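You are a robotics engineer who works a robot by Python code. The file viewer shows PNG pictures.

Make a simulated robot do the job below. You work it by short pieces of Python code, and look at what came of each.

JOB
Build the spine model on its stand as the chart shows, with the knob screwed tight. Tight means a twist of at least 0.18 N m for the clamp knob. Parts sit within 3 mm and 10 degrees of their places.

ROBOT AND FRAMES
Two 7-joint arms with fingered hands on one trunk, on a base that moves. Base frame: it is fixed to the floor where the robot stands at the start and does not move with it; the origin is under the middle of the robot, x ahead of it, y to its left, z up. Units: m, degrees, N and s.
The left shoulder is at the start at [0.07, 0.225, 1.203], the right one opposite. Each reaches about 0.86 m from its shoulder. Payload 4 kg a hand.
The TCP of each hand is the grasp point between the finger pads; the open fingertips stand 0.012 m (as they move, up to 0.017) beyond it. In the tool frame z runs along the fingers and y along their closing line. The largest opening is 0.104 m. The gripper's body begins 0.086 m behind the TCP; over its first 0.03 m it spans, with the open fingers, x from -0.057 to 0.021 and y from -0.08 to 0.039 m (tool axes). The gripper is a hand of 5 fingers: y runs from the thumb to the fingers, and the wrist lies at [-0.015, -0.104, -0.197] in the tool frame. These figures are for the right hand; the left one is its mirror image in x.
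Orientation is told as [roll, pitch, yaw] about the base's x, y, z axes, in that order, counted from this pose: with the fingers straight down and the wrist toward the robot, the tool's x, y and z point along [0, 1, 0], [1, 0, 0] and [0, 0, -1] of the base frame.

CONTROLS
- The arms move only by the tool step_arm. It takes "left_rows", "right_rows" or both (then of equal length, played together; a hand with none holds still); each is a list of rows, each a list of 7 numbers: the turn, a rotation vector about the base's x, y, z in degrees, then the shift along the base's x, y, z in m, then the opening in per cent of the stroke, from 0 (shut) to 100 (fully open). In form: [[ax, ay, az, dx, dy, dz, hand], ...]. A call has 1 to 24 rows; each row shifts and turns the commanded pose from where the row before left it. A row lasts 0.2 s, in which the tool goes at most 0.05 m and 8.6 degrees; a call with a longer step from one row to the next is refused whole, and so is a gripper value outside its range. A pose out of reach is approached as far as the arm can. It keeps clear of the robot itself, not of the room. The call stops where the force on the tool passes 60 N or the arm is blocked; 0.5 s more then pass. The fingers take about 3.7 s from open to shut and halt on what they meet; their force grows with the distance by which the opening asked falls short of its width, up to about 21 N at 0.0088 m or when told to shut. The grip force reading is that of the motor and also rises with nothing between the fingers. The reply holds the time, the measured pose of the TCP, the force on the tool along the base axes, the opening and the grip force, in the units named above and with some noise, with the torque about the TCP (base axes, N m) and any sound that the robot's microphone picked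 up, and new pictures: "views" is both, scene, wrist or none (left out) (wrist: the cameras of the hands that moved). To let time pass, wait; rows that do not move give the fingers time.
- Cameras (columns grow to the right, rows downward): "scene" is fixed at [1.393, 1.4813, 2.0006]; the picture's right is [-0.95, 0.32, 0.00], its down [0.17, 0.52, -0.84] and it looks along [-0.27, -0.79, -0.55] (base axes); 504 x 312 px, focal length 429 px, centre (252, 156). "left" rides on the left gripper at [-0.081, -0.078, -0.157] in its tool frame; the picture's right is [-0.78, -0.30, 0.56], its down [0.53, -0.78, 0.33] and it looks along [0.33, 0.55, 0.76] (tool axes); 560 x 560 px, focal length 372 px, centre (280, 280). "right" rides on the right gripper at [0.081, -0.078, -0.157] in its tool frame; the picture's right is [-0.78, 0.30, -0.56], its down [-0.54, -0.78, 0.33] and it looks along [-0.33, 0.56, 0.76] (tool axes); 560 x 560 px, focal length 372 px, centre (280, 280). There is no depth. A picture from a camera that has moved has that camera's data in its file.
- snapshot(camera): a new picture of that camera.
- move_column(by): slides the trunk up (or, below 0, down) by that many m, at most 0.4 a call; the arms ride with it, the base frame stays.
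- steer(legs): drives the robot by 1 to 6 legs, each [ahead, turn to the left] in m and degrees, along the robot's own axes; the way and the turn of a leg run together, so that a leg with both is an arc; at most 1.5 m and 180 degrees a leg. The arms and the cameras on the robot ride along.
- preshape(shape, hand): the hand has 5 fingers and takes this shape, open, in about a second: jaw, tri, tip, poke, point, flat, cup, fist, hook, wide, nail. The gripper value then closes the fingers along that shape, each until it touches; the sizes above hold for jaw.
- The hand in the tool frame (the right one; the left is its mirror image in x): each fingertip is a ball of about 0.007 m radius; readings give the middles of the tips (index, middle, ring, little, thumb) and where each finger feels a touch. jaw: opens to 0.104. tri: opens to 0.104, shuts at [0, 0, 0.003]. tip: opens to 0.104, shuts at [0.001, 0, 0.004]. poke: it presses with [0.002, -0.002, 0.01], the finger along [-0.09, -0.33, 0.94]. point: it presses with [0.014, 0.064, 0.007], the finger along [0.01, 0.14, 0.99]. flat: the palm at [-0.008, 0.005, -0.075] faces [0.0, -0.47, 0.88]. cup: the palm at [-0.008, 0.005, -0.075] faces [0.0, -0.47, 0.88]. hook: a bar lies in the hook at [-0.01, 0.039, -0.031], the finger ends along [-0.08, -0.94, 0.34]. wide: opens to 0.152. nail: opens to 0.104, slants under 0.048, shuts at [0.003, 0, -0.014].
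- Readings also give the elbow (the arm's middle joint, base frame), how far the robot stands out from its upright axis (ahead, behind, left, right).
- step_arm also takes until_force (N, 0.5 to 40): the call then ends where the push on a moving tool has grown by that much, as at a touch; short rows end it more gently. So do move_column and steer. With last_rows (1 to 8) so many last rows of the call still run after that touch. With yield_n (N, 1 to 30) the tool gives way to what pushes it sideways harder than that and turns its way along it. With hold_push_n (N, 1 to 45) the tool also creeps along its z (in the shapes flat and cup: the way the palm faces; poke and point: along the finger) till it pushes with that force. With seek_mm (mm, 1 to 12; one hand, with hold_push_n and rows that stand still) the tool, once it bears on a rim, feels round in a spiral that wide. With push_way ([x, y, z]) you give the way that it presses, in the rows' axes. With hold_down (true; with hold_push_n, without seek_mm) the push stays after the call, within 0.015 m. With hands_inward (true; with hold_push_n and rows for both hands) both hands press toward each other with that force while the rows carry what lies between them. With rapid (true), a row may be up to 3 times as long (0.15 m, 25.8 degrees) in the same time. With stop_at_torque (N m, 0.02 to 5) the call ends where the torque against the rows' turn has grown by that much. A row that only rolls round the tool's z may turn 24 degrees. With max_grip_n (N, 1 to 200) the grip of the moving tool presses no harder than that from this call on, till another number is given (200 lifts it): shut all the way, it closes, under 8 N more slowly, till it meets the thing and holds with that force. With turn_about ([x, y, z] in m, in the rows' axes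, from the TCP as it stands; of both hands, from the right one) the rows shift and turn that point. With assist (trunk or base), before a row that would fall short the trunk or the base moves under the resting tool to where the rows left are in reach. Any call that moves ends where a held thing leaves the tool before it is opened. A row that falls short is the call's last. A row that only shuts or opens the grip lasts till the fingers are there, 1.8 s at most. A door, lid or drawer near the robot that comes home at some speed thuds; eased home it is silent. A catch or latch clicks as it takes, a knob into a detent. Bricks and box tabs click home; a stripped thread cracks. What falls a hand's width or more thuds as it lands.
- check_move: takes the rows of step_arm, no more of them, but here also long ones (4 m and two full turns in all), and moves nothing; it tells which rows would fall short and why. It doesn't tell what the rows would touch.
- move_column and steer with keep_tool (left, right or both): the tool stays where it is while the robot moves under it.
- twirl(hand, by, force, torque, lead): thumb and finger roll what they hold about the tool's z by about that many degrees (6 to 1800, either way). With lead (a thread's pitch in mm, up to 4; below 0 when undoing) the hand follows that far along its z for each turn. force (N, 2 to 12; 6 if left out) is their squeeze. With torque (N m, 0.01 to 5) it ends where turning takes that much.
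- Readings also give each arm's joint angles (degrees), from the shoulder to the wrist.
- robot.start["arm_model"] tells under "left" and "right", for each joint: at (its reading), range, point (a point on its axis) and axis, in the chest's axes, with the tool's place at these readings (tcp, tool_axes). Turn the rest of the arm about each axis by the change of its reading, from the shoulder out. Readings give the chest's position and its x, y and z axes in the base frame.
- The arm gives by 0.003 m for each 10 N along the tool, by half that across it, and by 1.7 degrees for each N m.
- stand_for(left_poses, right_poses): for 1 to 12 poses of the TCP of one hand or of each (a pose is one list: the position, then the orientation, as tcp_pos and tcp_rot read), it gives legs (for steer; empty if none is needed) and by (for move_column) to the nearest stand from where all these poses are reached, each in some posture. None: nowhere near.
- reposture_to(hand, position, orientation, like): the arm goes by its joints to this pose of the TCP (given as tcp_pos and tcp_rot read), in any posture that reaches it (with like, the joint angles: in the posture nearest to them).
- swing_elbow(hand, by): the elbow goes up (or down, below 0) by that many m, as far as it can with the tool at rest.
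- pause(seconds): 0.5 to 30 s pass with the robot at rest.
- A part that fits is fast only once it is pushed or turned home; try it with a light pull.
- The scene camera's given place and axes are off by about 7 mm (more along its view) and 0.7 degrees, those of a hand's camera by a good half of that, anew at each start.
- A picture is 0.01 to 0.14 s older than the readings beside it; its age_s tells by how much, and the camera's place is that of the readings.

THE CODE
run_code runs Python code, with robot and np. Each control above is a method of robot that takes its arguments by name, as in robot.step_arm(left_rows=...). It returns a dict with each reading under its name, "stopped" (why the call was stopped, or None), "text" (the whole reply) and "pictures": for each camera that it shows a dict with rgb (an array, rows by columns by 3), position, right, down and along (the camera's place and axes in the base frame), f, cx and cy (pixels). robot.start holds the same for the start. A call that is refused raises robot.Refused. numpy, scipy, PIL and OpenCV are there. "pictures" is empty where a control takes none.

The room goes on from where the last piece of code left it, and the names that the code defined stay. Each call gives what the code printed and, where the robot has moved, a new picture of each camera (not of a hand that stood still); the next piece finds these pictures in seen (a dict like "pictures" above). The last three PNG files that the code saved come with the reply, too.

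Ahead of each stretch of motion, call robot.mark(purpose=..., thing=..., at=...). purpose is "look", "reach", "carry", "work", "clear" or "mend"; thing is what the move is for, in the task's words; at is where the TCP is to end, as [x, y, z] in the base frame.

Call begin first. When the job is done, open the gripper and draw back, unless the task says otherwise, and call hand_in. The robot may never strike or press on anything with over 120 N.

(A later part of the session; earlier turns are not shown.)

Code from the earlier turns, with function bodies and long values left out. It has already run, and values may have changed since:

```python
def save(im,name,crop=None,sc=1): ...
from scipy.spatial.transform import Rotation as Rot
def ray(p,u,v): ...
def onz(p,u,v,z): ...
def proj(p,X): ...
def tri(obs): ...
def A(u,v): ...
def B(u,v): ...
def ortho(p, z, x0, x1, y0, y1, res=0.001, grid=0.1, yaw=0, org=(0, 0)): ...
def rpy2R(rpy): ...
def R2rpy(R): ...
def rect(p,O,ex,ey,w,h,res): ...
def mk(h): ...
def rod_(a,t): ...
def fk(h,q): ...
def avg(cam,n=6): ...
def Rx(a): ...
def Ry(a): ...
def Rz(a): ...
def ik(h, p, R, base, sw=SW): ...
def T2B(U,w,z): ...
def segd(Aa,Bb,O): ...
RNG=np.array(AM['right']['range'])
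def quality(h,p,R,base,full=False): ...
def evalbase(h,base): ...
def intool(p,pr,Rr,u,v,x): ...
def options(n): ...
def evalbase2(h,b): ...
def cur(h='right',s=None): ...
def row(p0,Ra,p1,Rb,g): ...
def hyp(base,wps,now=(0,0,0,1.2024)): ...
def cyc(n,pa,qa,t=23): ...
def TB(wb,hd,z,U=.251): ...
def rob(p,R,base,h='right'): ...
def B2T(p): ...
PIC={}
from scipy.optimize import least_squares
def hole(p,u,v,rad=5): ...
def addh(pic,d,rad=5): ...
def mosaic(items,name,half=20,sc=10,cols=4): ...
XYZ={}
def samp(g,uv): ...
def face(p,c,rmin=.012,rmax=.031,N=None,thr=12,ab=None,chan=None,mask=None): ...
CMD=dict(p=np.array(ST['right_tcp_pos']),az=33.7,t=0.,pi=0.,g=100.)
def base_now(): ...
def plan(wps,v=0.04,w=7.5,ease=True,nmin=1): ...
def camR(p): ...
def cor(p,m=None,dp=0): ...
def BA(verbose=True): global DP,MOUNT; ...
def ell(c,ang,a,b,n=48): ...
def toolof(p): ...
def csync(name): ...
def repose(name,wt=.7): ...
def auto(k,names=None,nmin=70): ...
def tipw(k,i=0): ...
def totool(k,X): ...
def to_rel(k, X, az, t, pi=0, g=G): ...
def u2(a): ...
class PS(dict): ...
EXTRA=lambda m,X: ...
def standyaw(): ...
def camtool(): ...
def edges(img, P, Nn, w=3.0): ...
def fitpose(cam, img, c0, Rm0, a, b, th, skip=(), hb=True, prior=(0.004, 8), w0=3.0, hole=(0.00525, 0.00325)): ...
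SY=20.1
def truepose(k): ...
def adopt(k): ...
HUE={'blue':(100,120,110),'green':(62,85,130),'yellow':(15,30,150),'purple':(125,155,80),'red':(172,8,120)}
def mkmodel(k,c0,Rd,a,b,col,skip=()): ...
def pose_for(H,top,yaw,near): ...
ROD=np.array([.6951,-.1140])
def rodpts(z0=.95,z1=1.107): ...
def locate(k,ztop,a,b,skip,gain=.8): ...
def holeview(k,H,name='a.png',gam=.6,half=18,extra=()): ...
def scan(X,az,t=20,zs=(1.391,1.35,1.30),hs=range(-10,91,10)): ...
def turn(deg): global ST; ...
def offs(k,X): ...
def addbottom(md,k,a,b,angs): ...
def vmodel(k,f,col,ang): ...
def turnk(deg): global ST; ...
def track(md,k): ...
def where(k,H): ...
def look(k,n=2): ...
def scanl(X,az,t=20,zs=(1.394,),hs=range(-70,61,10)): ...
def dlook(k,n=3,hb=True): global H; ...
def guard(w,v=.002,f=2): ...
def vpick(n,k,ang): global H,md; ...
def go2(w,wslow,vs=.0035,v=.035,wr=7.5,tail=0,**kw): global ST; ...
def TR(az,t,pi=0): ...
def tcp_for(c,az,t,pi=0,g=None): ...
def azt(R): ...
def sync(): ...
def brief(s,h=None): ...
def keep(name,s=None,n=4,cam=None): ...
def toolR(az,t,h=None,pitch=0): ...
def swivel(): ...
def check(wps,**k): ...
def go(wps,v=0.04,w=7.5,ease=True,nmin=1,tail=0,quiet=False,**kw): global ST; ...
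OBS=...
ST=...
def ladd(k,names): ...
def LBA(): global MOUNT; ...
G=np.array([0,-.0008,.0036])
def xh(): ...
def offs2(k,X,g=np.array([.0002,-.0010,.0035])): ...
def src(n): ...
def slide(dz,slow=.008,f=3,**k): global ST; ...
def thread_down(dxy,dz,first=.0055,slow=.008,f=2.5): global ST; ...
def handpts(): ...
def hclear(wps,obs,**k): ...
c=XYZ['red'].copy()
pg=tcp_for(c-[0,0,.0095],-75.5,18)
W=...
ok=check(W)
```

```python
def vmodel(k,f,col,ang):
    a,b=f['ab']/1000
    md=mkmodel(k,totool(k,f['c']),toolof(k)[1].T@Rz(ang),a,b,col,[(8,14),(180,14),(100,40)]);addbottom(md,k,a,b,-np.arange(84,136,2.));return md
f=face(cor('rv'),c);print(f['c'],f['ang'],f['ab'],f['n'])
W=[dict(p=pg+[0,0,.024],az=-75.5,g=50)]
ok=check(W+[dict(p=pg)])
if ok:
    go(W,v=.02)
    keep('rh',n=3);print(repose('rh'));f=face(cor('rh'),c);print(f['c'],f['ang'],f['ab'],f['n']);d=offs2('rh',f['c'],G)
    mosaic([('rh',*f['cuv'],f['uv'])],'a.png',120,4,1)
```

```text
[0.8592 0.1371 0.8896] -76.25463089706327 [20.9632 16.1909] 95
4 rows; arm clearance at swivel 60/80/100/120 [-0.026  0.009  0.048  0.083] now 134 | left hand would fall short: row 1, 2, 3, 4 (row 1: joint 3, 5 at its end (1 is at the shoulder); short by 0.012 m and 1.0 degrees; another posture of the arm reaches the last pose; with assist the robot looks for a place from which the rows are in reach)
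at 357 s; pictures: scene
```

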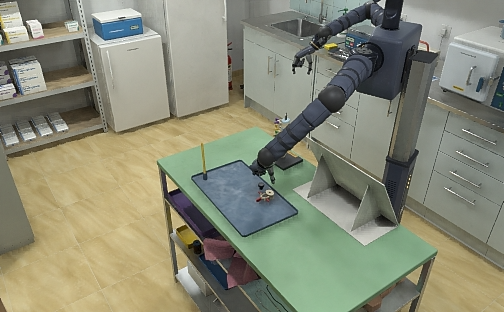

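```python
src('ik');print(RNG)
p,R=cur('left');print(quality('left',p,R,base_now(),True)[10:17].round(2))
print(quality('left',pg,TR(-75.5,18),base_now(),True)[10:17].round(2))
print(robot.start['arm_model']['left'])
```

```text
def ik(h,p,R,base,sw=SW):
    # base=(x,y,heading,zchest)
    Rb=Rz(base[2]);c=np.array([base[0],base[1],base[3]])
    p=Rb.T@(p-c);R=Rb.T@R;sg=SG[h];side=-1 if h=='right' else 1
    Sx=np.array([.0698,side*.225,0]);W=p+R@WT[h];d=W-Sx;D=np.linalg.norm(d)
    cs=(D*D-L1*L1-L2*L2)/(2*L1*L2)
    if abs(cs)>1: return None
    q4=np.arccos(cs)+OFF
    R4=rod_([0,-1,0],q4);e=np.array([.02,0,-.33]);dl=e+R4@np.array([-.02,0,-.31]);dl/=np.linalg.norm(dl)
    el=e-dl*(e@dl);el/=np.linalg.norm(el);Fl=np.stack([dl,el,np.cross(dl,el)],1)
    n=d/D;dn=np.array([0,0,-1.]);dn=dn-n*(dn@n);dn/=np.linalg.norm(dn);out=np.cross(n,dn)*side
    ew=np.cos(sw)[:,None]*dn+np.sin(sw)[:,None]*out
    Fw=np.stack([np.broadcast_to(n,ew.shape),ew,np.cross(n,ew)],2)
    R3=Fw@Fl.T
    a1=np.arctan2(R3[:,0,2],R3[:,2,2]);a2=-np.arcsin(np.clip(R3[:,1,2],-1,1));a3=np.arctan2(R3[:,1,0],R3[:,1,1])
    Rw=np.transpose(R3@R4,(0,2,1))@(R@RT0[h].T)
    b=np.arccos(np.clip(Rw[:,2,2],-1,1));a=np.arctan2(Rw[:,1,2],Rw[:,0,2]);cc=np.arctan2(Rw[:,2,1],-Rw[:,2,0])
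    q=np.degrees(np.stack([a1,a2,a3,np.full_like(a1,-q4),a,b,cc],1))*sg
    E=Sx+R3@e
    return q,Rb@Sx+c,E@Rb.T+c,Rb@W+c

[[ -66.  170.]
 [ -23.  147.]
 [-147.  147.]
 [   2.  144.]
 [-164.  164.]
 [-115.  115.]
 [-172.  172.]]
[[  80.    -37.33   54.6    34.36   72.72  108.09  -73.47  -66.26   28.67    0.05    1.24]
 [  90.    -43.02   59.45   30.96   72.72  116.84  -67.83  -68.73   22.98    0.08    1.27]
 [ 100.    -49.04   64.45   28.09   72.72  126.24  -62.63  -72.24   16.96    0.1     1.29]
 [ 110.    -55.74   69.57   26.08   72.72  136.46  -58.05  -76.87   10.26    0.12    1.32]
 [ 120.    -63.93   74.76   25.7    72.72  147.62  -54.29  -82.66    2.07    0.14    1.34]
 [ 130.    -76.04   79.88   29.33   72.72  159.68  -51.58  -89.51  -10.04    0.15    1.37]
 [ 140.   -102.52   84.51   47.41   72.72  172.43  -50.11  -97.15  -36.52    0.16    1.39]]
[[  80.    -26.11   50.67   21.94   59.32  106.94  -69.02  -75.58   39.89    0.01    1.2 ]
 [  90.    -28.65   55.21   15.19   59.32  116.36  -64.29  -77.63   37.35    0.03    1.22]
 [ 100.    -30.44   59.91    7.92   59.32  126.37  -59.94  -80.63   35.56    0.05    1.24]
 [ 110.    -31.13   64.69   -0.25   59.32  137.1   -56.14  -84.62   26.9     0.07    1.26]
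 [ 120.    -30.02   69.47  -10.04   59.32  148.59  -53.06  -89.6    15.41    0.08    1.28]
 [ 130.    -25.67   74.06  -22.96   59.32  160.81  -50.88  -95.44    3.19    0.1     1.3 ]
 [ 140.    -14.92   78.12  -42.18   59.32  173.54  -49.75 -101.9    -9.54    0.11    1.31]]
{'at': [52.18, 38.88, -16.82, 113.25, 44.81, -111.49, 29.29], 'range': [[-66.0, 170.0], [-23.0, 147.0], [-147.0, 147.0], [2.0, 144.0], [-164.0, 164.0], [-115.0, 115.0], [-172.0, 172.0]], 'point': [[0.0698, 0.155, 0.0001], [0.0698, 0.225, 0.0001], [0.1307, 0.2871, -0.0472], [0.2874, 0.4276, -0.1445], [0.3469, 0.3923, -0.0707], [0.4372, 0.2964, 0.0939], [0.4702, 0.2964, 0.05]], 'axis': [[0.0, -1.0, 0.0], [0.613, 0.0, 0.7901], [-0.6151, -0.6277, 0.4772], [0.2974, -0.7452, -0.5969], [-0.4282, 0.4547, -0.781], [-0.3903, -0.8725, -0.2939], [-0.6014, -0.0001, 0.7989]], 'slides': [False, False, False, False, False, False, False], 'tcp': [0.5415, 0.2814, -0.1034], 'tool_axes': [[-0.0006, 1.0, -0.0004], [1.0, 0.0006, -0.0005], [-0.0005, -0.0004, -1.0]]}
at 357 s; pictures: none, as the robot has not moved
```

```python
for az,t,dz in [(-76,18,.085),(-76,18,.09),(-76,15,.085),(-76,15,.061),(-76,12,.061),(-78,18,.085)]:
    print(az,t,dz,end=' ');check([dict(p=pg+[0,0,dz],az=az,t=t)])
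b=np.array(base_now());b[3]-=.088
print(quality('left',pg,TR(-76,16),b,True)[10:17].round(2))
```

```text
-76 18 0.085 1 rows; arm clearance at swivel 60/80/100/120 [0.006 0.05  0.097 0.134] now 134 | every row is in reach
-76 18 0.09 1 rows; arm clearance at swivel 60/80/100/120 [0.007 0.053 0.1   0.137] now 134 | every row is in reach
-76 15 0.085 1 rows; arm clearance at swivel 60/80/100/120 [0.004 0.049 0.096 0.132] now 134 | every row is in reach
-76 15 0.061 1 rows; arm clearance at swivel 60/80/100/120 [-0.006  0.036  0.082  0.118] now 134 | left hand would fall short: row 1 (row 1: joint 3, 5 at its end (1 is at the shoulder); short by 0.018 m and 2.0 degrees; another posture of the arm reaches the last pose; with assist the robot looks for a place from which the rows are in reach)
-76 12 0.061 1 rows; arm clearance at swivel 60/80/100/120 [-0.008  0.035  0.081  0.116] now 134 | left hand would fall short: row 1 (row 1: joint 3, 5 at its end (1 is at the shoulder); short by 0.009 m and 2.0 degrees; another posture of the arm reaches the last pose; with assist the robot looks for a place from which the rows are in reach)
-78 18 0.085 1 rows; arm clearance at swivel 60/80/100/120 [0.007 0.051 0.099 0.135] now 134 | every row is in reach
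[[  80.    -41.51   52.59   38.25   77.39  106.33  -70.79  -64.08   24.49   -0.03    1.15]
 [  90.    -47.86   57.45   35.49   77.39  114.92  -64.77  -66.52   18.14   -0.      1.18]
 [ 100.    -54.71   62.45   33.47   77.39  124.27  -59.17  -70.12   11.29    0.02    1.21]
 [ 110.    -62.52   67.54   32.6    77.39  134.62  -54.2   -75.01    3.48    0.05    1.24]
 [ 120.    -72.27   72.63   33.82   77.39  146.14  -50.1   -81.28   -6.27    0.07    1.26]
 [ 130.    -86.34   77.52   39.48   77.39  158.83  -47.12  -88.88  -20.34    0.09    1.29]
 [ 140.   -111.43   81.69   56.22   77.39  172.45  -45.52  -97.5   -45.43    0.1     1.31]]
at 357 s; pictures: scene
```

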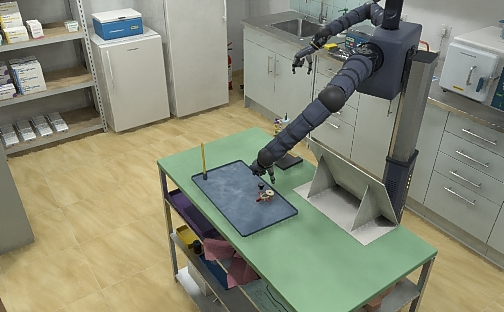

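```python
def column(by,**k):
    global ST
    ST=robot.move_column(by=float(by),**k);brief(ST);print('  swivel',swivel())
    if not k.get('keep_tool'):
        CMD['p']=CMD['p']+[0,0,by]
    if ST['stopped']: sync()
column(-.062)
keep('rh',n=3);print(repose('rh'));f=face(cor('rh'),c);print(f['c'],f['ang'],f['ab'],f['n']);d=offs2('rh',f['c'],G)
pg=tcp_for(f['c']-[0,0,.0095],-76.5,16.5);dd=pg-toolof('rh')[0];dd[2]=.001
W=[dict(dp=dd,az=-76.5,t=16.5,g=50)]
if check(W):
    go(W,v=.003,w=1,ease=False)
    keep('rh2',n=3);print(repose('rh2'));f=face(cor('rh2'),c);print(f['c'],f['ang'],f['ab'],f['n']);d=offs2('rh2',f['c'],G)
    mosaic([('rh2',*f['cuv'],f['uv'])],'a.png',120,4,1)
```

```text
stopped: None | time_s 358.3 | tcp_pos [0.8665, 0.1296, 0.9063] | tcp_rot [-18.0, -0.3, -78.1] | force [-0.2, 0.3, 0.1] | torque [0.0, 0.02, -0.01] | grip_width 0.055 | gripper_force 0.0 | joint angles [95.9, 98.4, -145.5, 73.0, 163.9, -50.8, -91.9] | elbow [0.7078, 0.3049, 1.3107] | chest position [0.2463, 0.0009, 1.3318]
  tips [-0.0005, 0.0343, 0.0038] [0.0003, -0.0356, 0.0031] {}
  swivel 133
(array([-2. ,  0.1, -1.4]), array([0.15, 0.05, 0.08]))
[0.8603 0.1356 0.8896] -76.69518618894682 [20.8058 16.0664] 102
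offset mm: along y -6.19, toward index side 3.10
1 rows; arm clearance at swivel 60/80/100/120 [-0.039 -0.007  0.045  0.09 ] now 133 | every row is in reach
stopped: None | time_s 359.1 | tcp_pos [0.8609, 0.1372, 0.9062] | tcp_rot [-16.6, -0.1, -76.7] | force [0.1, 0.1, -0.4] | torque [0.04, -0.02, 0.03] | grip_width 0.0511 | gripper_force 0.0 | joint angles [94.5, 101.6, -142.0, 76.0, 160.2, -48.4, -90.1] | elbow [0.6954, 0.321, 1.3122] | chest position [0.2467, 0.0006, 1.3318]
  tips [-0.0001, 0.0334, 0.0044] [-0.0003, -0.0339, 0.0035] {"left joints allow a turn about the tool's z of": [0.0, -40.0]}
  err mm [ 0.9  1.5 -1.3] swivel 131
(array([-1.5, -1.4,  1.3]), array([-0.03,  0.08, -0.06]))
[0.8591 0.138  0.8896] -76.89728694138063 [20.7865 16.0754] 109
offset mm: along y -0.70, toward index side -0.04
at 359 s; pictures: scene, right, left, a.png
```

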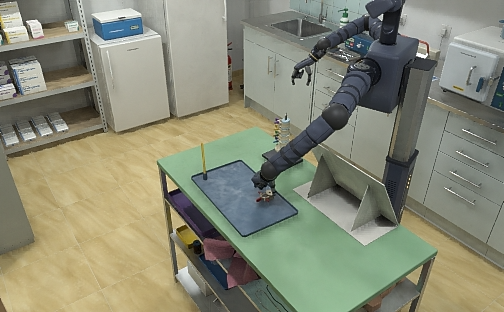

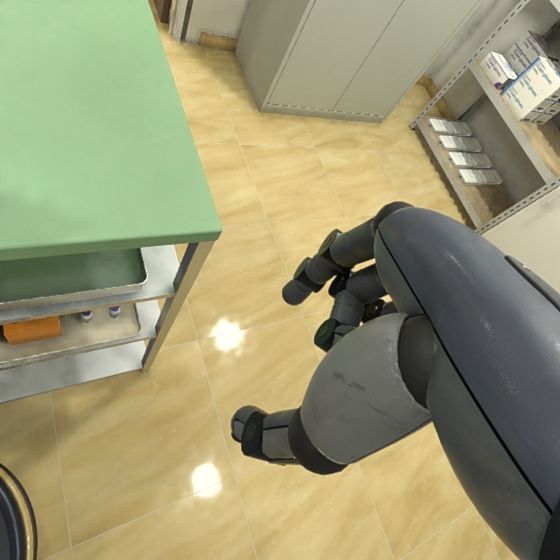

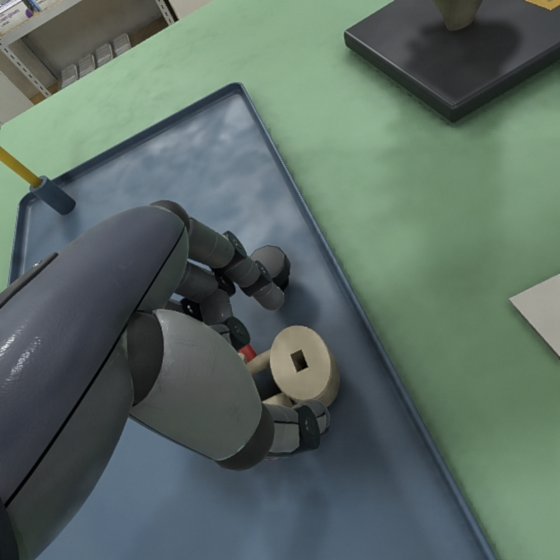

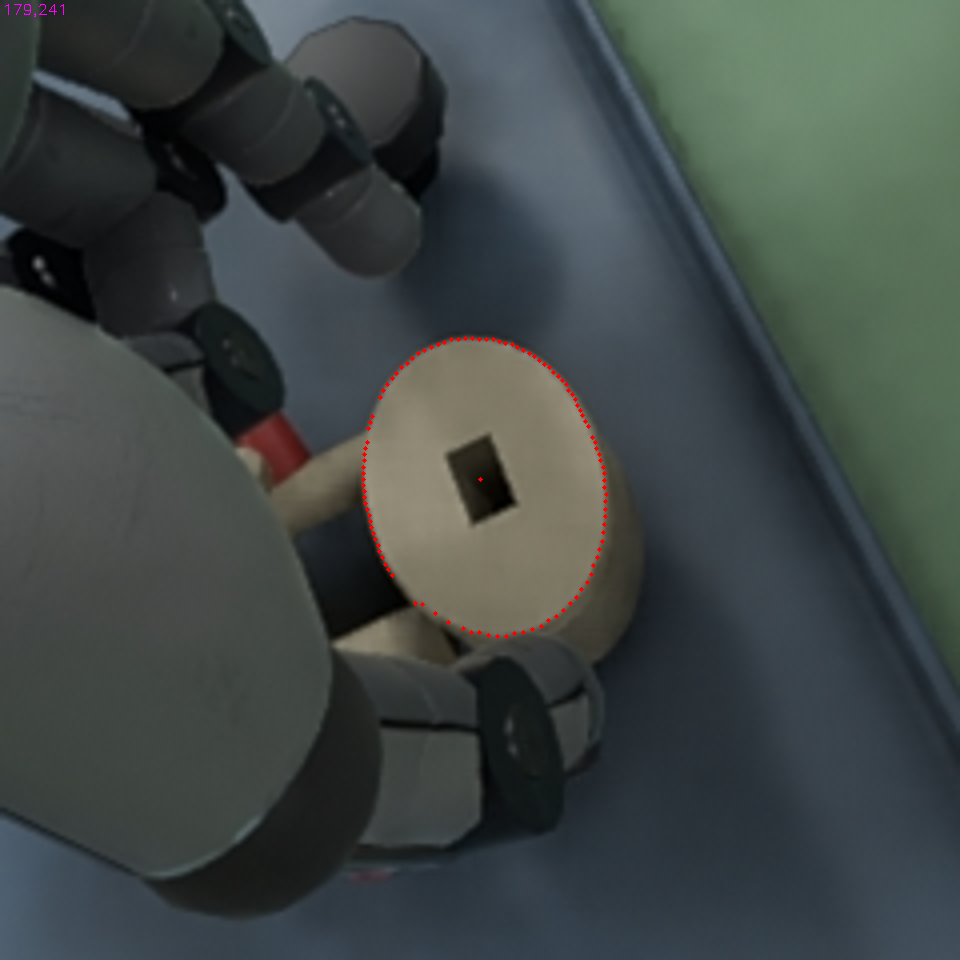

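```python
column(.8830-toolof('rh2')[0][2])
keep('rl',n=3);print(repose('rl'));f=face(cor('rl'),c);print(f['c'],f['ang'],f['ab'],f['n']);d=offs2('rl',f['c'],G)
md=vmodel('rl',f,'red',-76.5);print(md['c'],Rot.from_matrix(toolof('rl')[1]@md['R']).as_euler('xyz',degrees=True))
H=track(md,'rl');Hl=H
if np.linalg.norm(d)<.0025 and not ST['stopped'] and not ST.get('left_touch'):
    go([dict(g=0)],tail=1,max_grip_n=6)
    H,X=look('rg')
    mosaic([('rl',*Hl['cuv'],Hl['uv']),('rg',*H['cuv'],H['uv'])],'a.png',75,4,2)
```

```text
stopped: None | time_s 360.1 | tcp_pos [0.8608, 0.1372, 0.884] | tcp_rot [-16.6, -0.2, -76.7] | force [-0.5, 0.2, -0.2] | torque [0.0, -0.04, 0.0] | grip_width 0.051 | gripper_force 0.1 | joint angles [95.9, 101.7, -143.3, 75.8, 159.9, -48.6, -90.0] | elbow [0.6949, 0.3214, 1.2883] | chest position [0.2458, 0.0009, 1.3097]
  tips [-0.0001, 0.0334, 0.0044] [-0.0003, -0.0339, 0.0035] {}
  swivel 130
(array([-1.6, -2.8, -0.1]), array([ 0.09,  0.12, -0.06]))
[0.8591 0.137  0.8896] -76.08319516136862 [20.8375 15.9362] 111
offset mm: along y -0.12, toward index side -0.03
[-0.0026 -0.0009 -0.0051] [  0.       0.     -76.0954]
track rl [-0.   -0.   -0.01] [-0.08  0.05  0.06] bias 0.01 117 117
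stopped: None | time_s 361.6 | tcp_pos [0.8611, 0.1371, 0.8837] | tcp_rot [-16.6, -0.2, -76.7] | force [0.9, 0.4, 0.3] | torque [0.01, 0.0, 0.01] | grip_width 0.0374 | gripper_force 6.1 | joint angles [96.0, 101.6, -143.4, 75.7, 159.9, -48.6, -90.0] | elbow [0.6954, 0.3163, 1.2869] | chest position [0.2461, 0.0007, 1.3097]
  tips [-0.0001, 0.0249, 0.0039] [0.0003, -0.0284, 0.0028] {'left_mean force': [0.08, 0.06, -0.03], 'left_touch': [[0.0011, 0.0208, 0.0043], None, None, None, [-0.0011, -0.0228, 0.003]], 'right_mean force': [0.27, -0.07, -0.1], "left joints allow a turn about the tool's z of": [0.0, -40.0]}
  err mm [ 1.1  1.4 -0.2] swivel 131
track rg [ 0.25  0.29 -0.09] [-0.72 -0.18  1.78] bias 0.11 117 117
part top [0.8598 0.1367 0.8893] off mm [164.7 250.7] rpy [ -0.7  -0.2 -74.3]
at 362 s; pictures: scene, right, left, a.png
```

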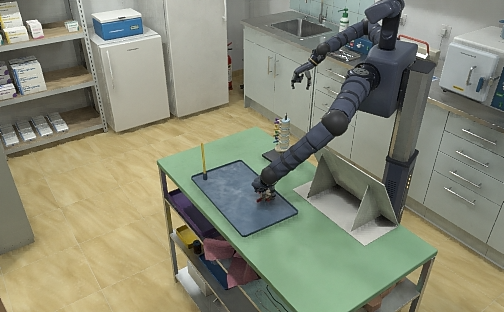

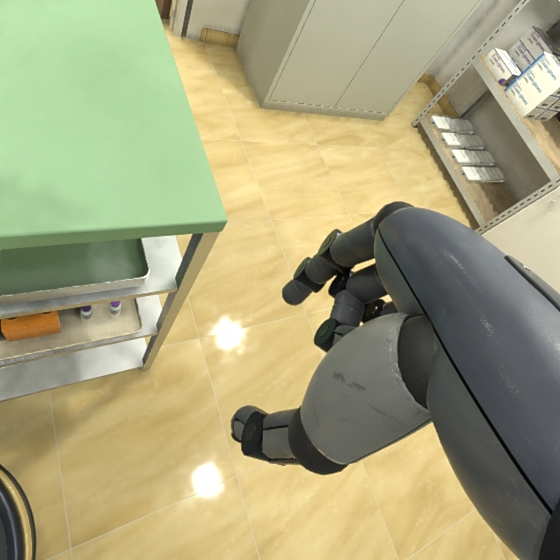

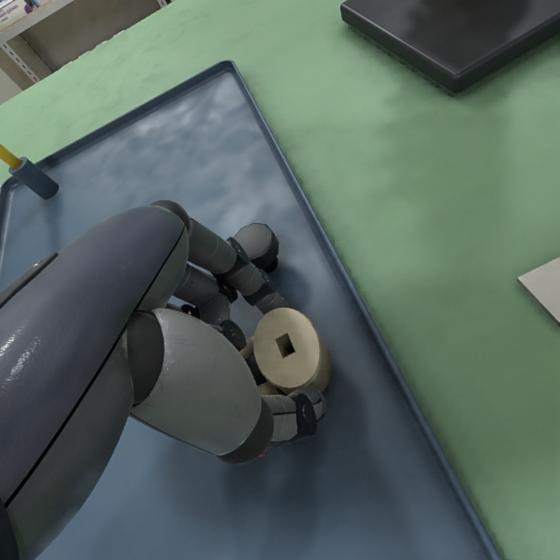

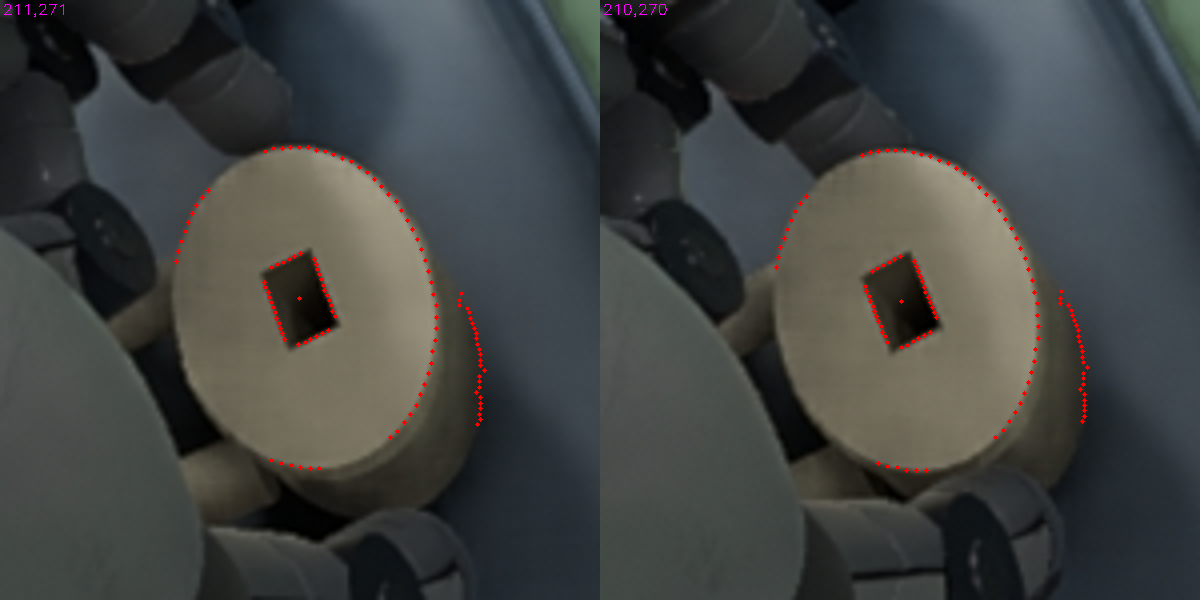

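```python
robot.mark(purpose='carry',thing='red vertebra L1',at=[float(ROD[0]),float(ROD[1]),1.102])
go([dict(dp=[0,0,.02])],v=.006,quiet=True)
H,X=look('ru');Hu=H
P=pose_for(H,[*ROD,1.1505],SY-180,-160);print(P)
W=[dict(dp=[0,0,.06]),dict(p=[.83,.06,1.10],az=-105),dict(p=[.76,-.05,1.165],az=-145),dict(P,p=P['p']+[0,0,.018])]
ok=check(W+[P]);print(hclear(W,np.array(OBS)))
if ok and np.abs(md['x'][:3]).max()<.003:
    go2(W,[P],v=.03,wr=6.5)
    H,X=look('r1_',3);holeview('r1_',H,half=22)
    mosaic([('ru',*Hu['cuv'],Hu['uv']),('r1_',*H['cuv'],np.r_[H['uv'],proj(cor('r1_'),rodpts(1.082))])],'b.png',75,4,2)
```

```text
track ru [ 0.38  0.25 -0.17] [-2.05  0.49  1.91] bias 0.31 108 117
part top [0.8595 0.1363 0.9091] off mm [164.4 250.3] rpy [ -2.    0.5 -74.2]
{'p': array([ 0.6947, -0.115 ,  1.1448]), 'az': np.float64(-162.46918725674004), 't': np.float64(14.591548225046735), 'pi': np.float64(-0.5578410519726967)}
16 rows; arm clearance at swivel 60/80/100/120 [-0.041 -0.02   0.037  0.084] now 125 | every row is in reach
[0.118 0.112 0.11  0.121 0.136 0.127 0.121 0.12  0.12  0.122 0.103 0.081 0.057 0.036 0.037 0.032]
stopped: None | time_s 368.1 | tcp_pos [0.6958, -0.1144, 1.1448] | tcp_rot [-14.6, -0.7, -162.4] | force [-0.6, -0.8, -0.9] | torque [-0.01, -0.03, 0.03] | grip_width 0.0372 | gripper_force 6.3 | joint angles [85.4, 71.2, -80.6, 106.6, 130.2, -95.5, -65.4] | elbow [0.7843, 0.1658, 1.301] | chest position [0.2467, 0.0006, 1.3084]
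  tips [-0.0001, 0.0249, 0.0039] [0.0003, -0.0284, 0.0028] {'left_touch': [[0.0011, 0.0213, 0.0041], None, None, None, [-0.0007, -0.0223, 0.0035]], "left joints allow a turn about the tool's z of": [120.0, -230.0]}
  err mm [ 1.1  0.6 -0. ] swivel 86
track r1_ [ 0.39  0.23 -0.2 ] [-2.19  0.6   1.55] bias 0.28 106 117
part top [ 0.696  -0.1137  1.1505] off mm [0.9 0.3] rpy [  -0.2   -0.  -160.2]
stud top rel. to part top -31.2 part [ 0.696  -0.1137  1.1505] [  -0.2   -0.  -160.2]
at 368 s; pictures: scene, left, a.png, b.png
```

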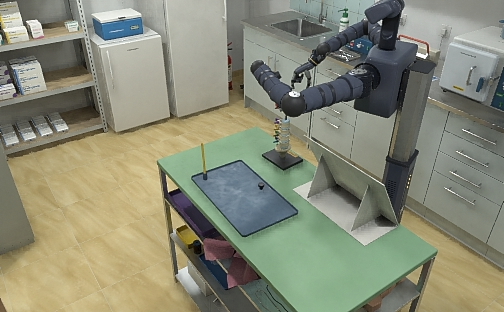

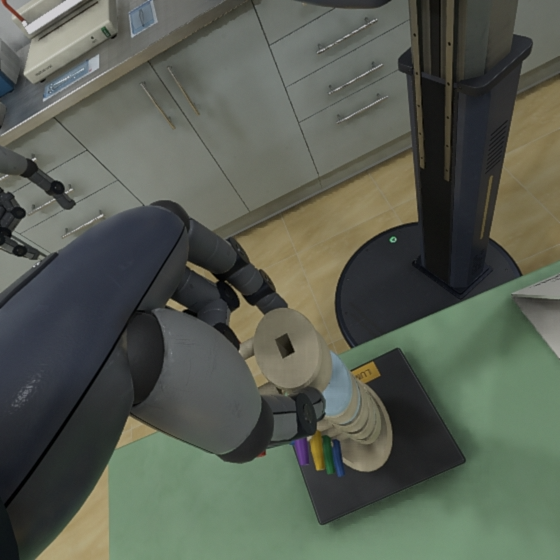

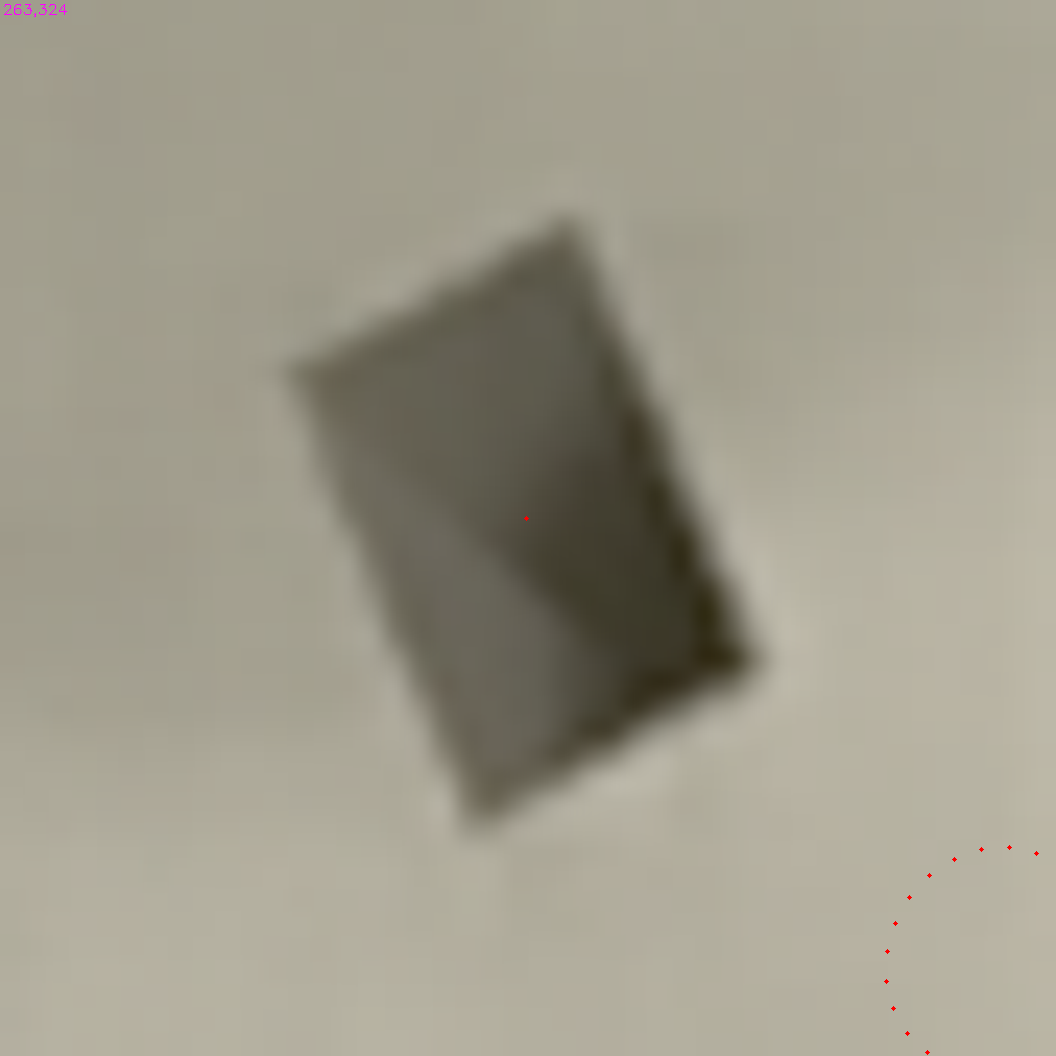

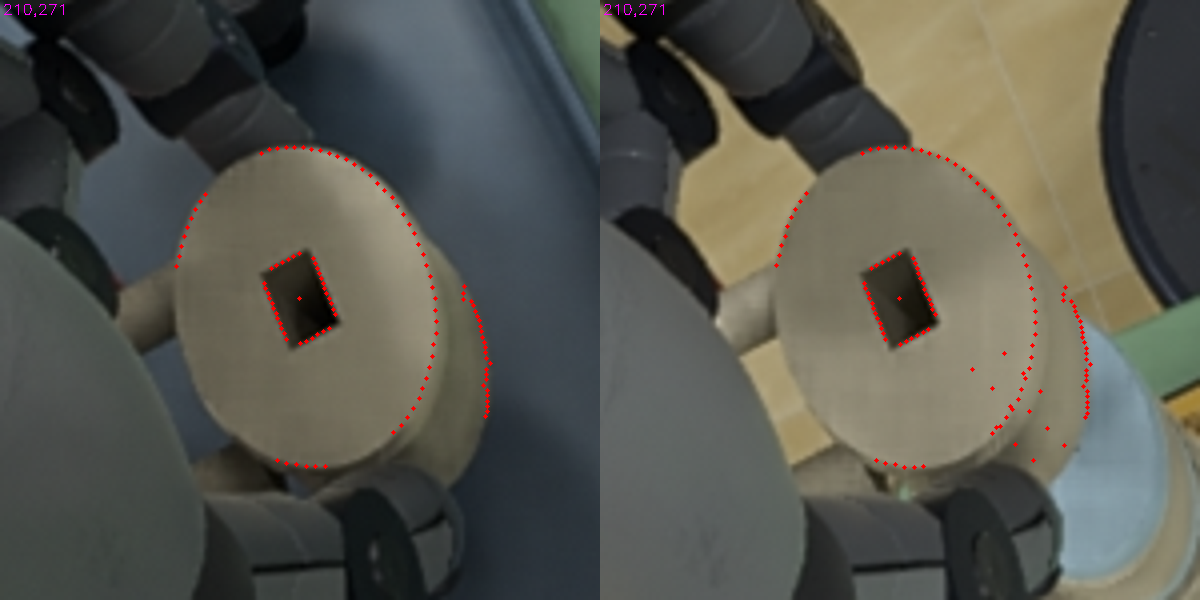

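```python
guard([dict(dp=.0009*u2(-165)+[0,0,-.003]),dict(dp=[0,0,-.0125])],v=.002,f=2)
H,X=look('r2_',3);holeview('r2_',H,half=22)
```

```text
stopped: None | time_s 370.1 | tcp_pos [0.6952, -0.1149, 1.1292] | tcp_rot [-14.6, -0.7, -162.3] | force [0.2, -0.6, 0.4] | torque [0.01, -0.02, 0.01] | grip_width 0.0372 | gripper_force 5.9 | joint angles [83.5, 71.2, -81.2, 106.9, 128.9, -93.8, -66.5] | elbow [0.7867, 0.1659, 1.2956] | chest position [0.2468, 0.0007, 1.3084]
  tips [-0.0001, 0.0249, 0.0039] [0.0003, -0.0284, 0.0028] {'left_touch': [[0.0006, 0.0209, 0.0038], None, None, None, [-0.0016, -0.022, 0.0031]], "left joints allow a turn about the tool's z of": [120.0, -230.0]}
  err mm [ 1.4  0.3 -0.1] swivel 86
track r2_ [ 0.39  0.24 -0.21] [-2.03  0.81  1.52] bias 0.32 106 117
part top [ 0.6945 -0.1145  1.1347] off mm [-0.6 -0.5] rpy [   0.     0.1 -160.2]
stud top rel. to part top -15.5 part [ 0.6945 -0.1145  1.1347] [   0.     0.1 -160.2]
at 370 s; pictures: scene, left, a.png
```

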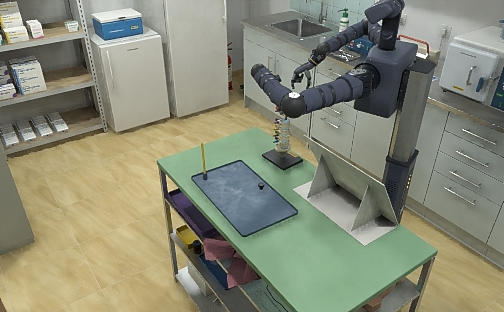

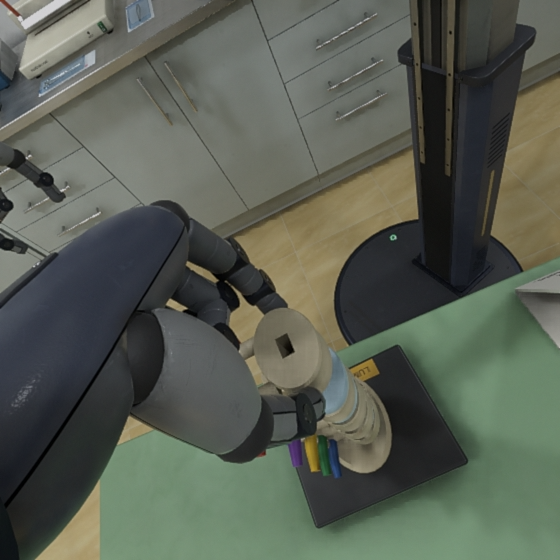

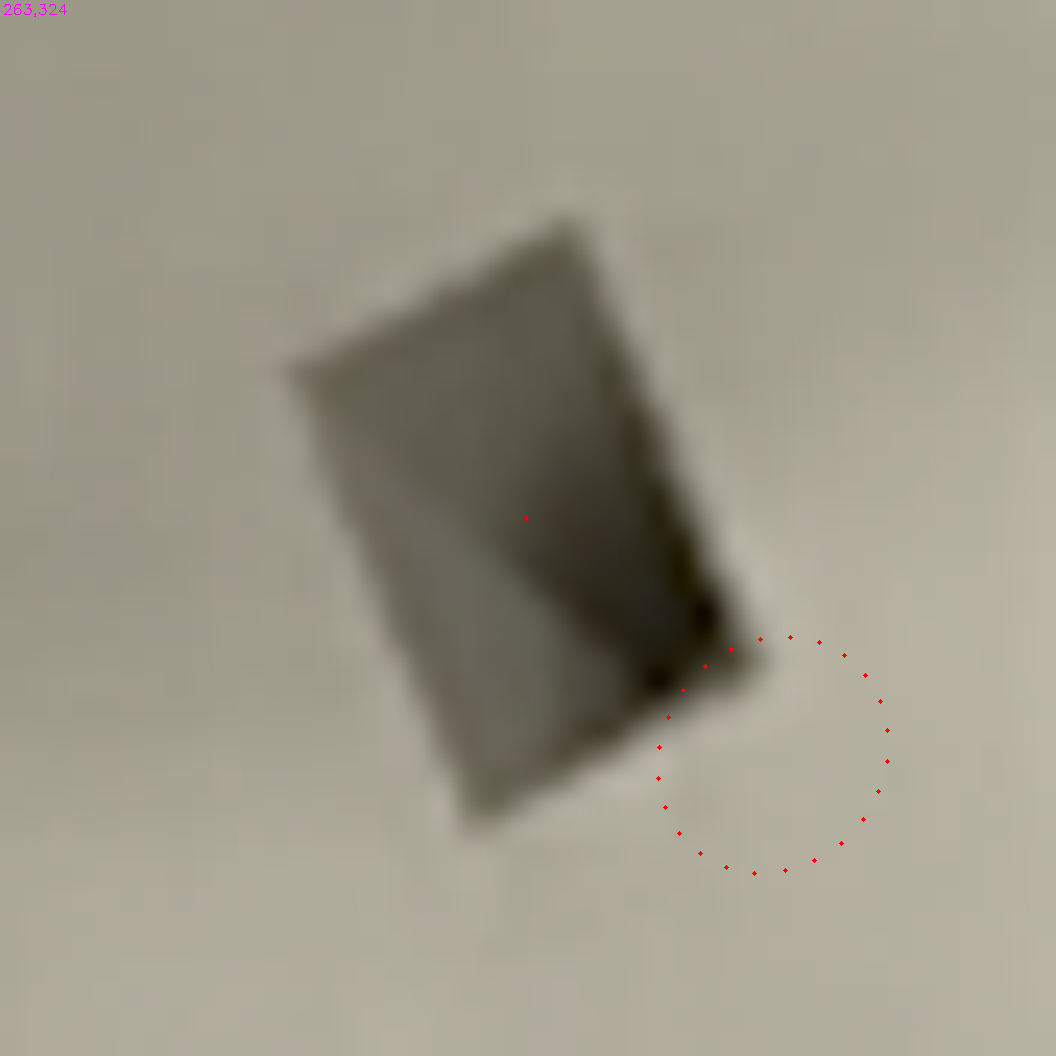

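```python
thread_down([0,0],.0290,first=.0055,slow=.008,f=2.5)
H,X=look('r3_',3);holeview('r3_',H,half=22)
save(PIC['r3_']['rgb'],'b.png',(200,250,420,470),4)
```

```text
13 rows
stopped: stopped in row 13 (left hand): the force on the tool changed by as much as was asked; the commanded pose now lies on the row's line, as far along as the tool got | time_s 373.8 | tcp_pos [0.6944, -0.1145, 1.102] | tcp_rot [-14.6, -0.6, -162.3] | force [-0.1, -0.3, 1.5] | torque [-0.03, -0.03, -0.01] | grip_width 0.0371 | gripper_force 6.2 | joint angles [80.3, 71.2, -82.1, 106.8, 126.6, -91.2, -68.9] | elbow [0.7868, 0.1665, 1.2902] | chest position [0.2464, 0.0008, 1.3084]
  tips [0.0, 0.0265, 0.004] [-0.0009, -0.0282, 0.0029] {'left_touch': [[0.0012, 0.0208, 0.0041], None, None, None, [-0.0019, -0.0221, 0.0027]], "left joints allow a turn about the tool's z of": [120.0, -220.0]}
track r3_ [ 0.29  0.73 -0.21] [-1.41  2.1   1.47] bias 0.55 91 117
part top [ 0.6936 -0.1142  1.1076] off mm [-1.5 -0.2] rpy [   0.6    1.5 -160.1]
stud top rel. to part top 11.6 part [ 0.6936 -0.1142  1.1076] [   0.6    1.5 -160.1]
at 374 s; pictures: scene, left, a.png, b.png
```

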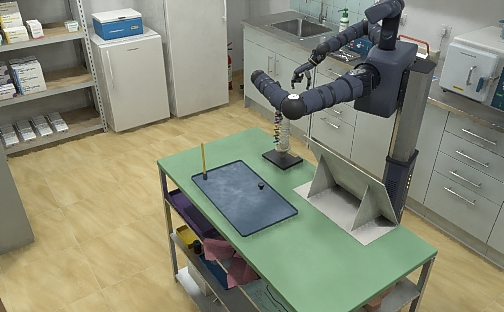

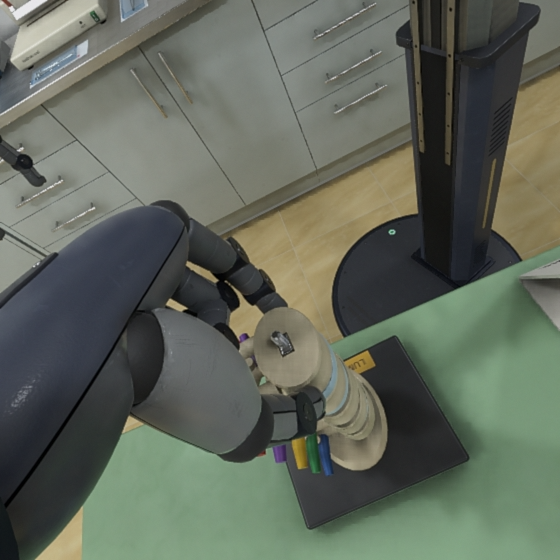

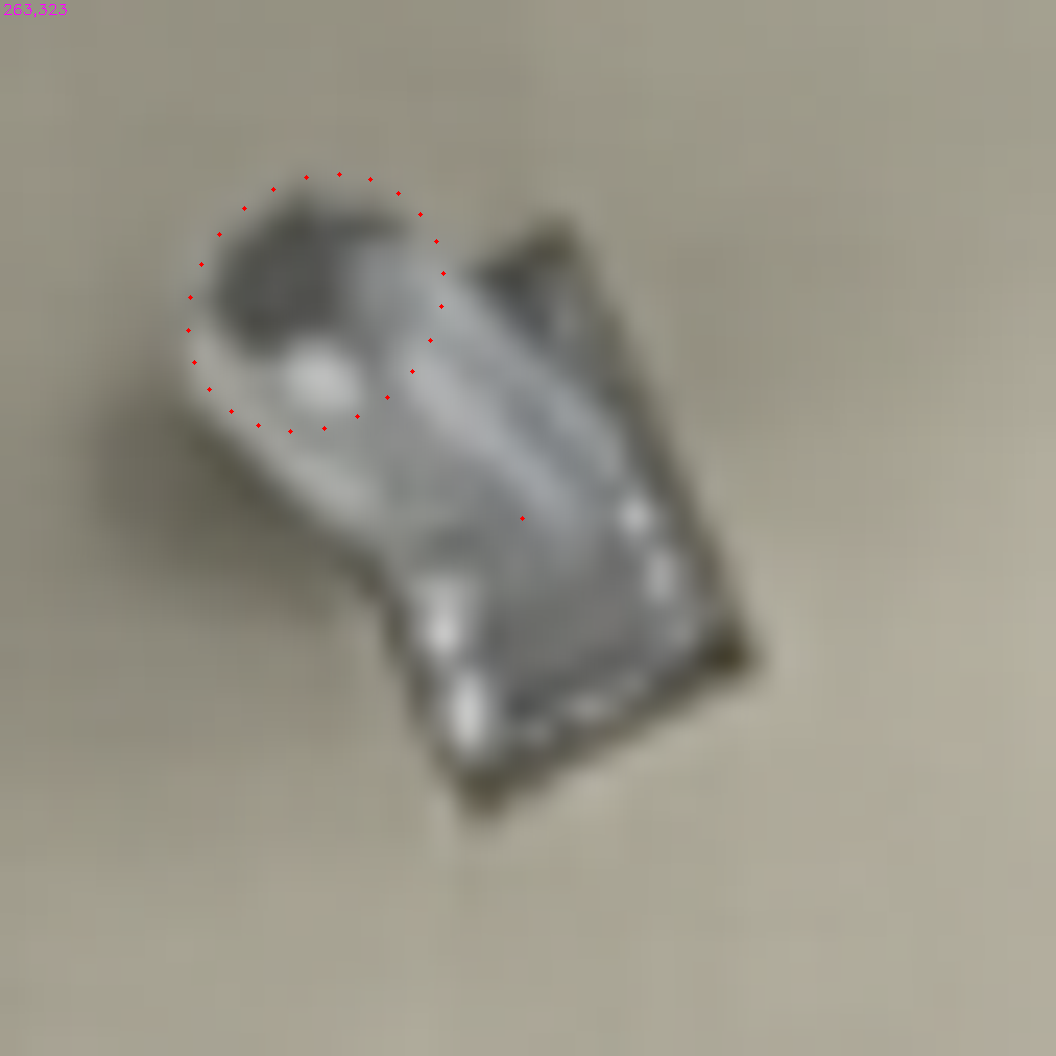

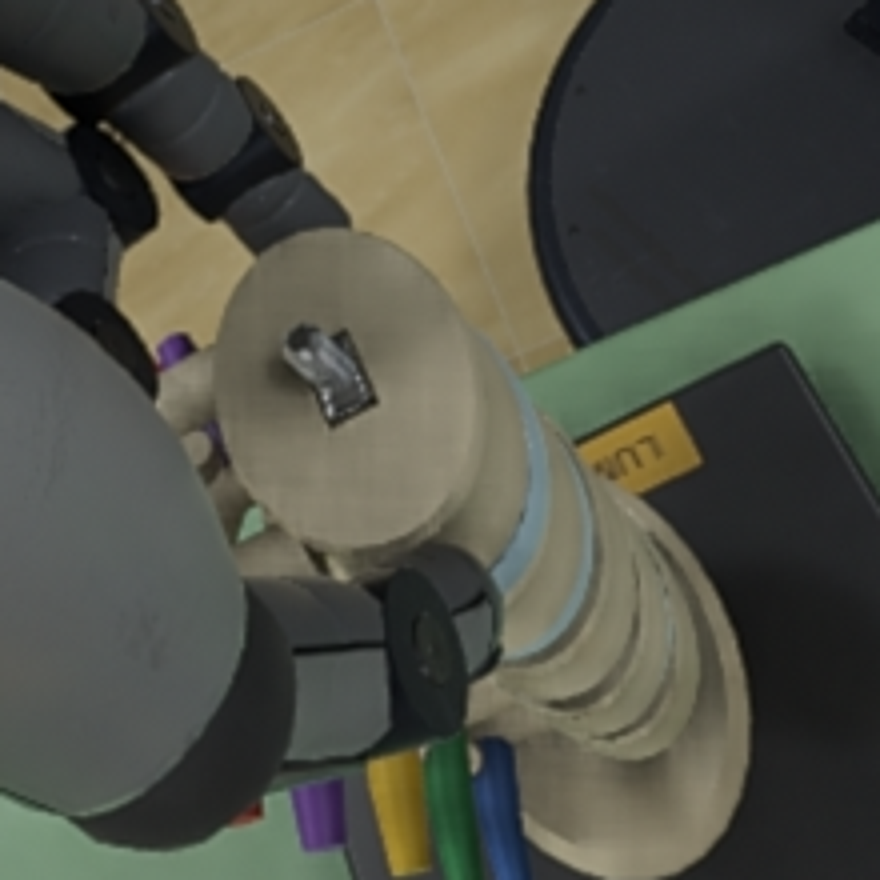

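```python
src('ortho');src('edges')
def knobfit(k,c0,ph0=None,r0=.0135,cam=None,Rm=np.eye(3),skip=(),w0=3):
    p=cor(k) if cam is None else cam;img=PIC[k]['rgb'];best=None
    for ph in ([0,10,20] if ph0 is None else [ph0]):
        x=np.array([0,0,np.radians(ph),r0])
        def model(x):
            M=[];T=[]
            for i in range(12):
                a=x[2]+i*np.pi/6
                if any(abs((np.degrees(a)-a0+180)%360-180)<hw for a0,hw in skip): continue
                n=np.array([np.cos(a),np.sin(a),0]);t=np.array([-n[1],n[0],0])
                for s in np.linspace(-.22,.22,7): M.append(np.r_[x[:2],0]+x[3]*(n+s*t));T.append(t)
            return c0+np.array(M)@Rm.T,np.array(T)@Rm.T
        for w in(w0,2,1.5,1.2):
            M,T=model(x);P_=proj(p,M);D=proj(p,M+1e-4*T)-P_;D/=np.linalg.norm(D,axis=1)[:,None];Nn=np.c_[-D[:,1],D[:,0]]
            E,g,ok=edges(img,P_,Nn,w);ok&=g>3
            s=least_squares(lambda x:np.sum((proj(p,model(x)[0][:len(ok)][ok])-E[ok])*Nn[ok],1)/.25,x,loss='cauchy',f_scale=1.5,x_scale=[.001,.001,.05,.001]);x=s.x
        sc=(np.abs(s.fun)<1.2).sum()
        if best is None or sc>best['n']: best=dict(n=sc,c=c0+Rm@np.r_[x[:2],0],ph=np.degrees(x[2])%30,r=x[3],uv=proj(p,model(x)[0]))
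    best['cuv']=proj(p,best['c']);return best
its=[]
for k in('rv','rl','rg','ru'):
    kf=knobfit(k,XYZ['knob']);print(k,kf['n'],kf['c'],kf['ph'],kf['r']);q=dict(PIC[k]);q['rgb']=255*(q['rgb']/255)**.6;its.append((q,*kf['cuv'],kf['uv']))
mosaic(its,'a.png',35,8,2)
for az in(-90,-105,-120,-135,-150):
    pk=tcp_for(XYZ['knob']-[0,0,.0055],az,0);print(az,end=' ')
    check([dict(dp=[0,0,.035]),dict(p=[.73,-.085,1.15],az=-158),dict(p=[.84,.03,1.08],az=(az*2-160)/3,t=4),dict(p=pk+[0,0,.04],az=az,t=0,pi=0),dict(p=pk)])
```

```text
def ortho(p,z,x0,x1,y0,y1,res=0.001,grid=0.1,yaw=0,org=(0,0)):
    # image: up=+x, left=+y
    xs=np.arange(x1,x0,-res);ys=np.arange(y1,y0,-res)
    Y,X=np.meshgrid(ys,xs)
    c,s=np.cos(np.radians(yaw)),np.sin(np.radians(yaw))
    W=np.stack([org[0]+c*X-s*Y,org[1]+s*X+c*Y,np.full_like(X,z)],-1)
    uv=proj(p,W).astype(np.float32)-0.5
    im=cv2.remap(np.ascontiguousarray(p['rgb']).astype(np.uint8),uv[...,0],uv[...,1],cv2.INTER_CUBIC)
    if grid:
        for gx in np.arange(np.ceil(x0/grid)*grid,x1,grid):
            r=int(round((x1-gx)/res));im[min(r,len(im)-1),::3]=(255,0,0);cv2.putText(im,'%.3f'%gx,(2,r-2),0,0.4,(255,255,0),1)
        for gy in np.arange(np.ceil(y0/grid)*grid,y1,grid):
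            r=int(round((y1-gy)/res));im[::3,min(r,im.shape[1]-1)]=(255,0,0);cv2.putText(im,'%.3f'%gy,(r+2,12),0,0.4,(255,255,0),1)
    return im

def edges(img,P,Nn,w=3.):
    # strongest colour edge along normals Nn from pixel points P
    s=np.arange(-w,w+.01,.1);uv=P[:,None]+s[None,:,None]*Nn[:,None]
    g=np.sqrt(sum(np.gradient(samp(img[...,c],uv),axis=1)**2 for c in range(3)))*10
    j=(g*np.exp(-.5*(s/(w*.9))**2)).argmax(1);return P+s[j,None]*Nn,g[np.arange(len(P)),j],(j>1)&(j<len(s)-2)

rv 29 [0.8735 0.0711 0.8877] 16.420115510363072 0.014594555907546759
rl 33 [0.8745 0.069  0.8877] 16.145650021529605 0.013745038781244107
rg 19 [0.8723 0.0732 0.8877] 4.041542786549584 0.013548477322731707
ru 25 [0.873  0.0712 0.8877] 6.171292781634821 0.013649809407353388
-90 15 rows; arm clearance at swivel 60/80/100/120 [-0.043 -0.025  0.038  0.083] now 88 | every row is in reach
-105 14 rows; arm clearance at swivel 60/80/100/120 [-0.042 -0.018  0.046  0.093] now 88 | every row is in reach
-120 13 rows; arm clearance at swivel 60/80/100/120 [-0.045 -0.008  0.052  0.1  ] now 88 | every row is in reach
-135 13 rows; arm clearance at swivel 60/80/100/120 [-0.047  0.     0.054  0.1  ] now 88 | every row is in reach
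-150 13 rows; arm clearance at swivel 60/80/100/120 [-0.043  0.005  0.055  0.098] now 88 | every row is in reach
at 374 s; pictures: scene, a.png
```

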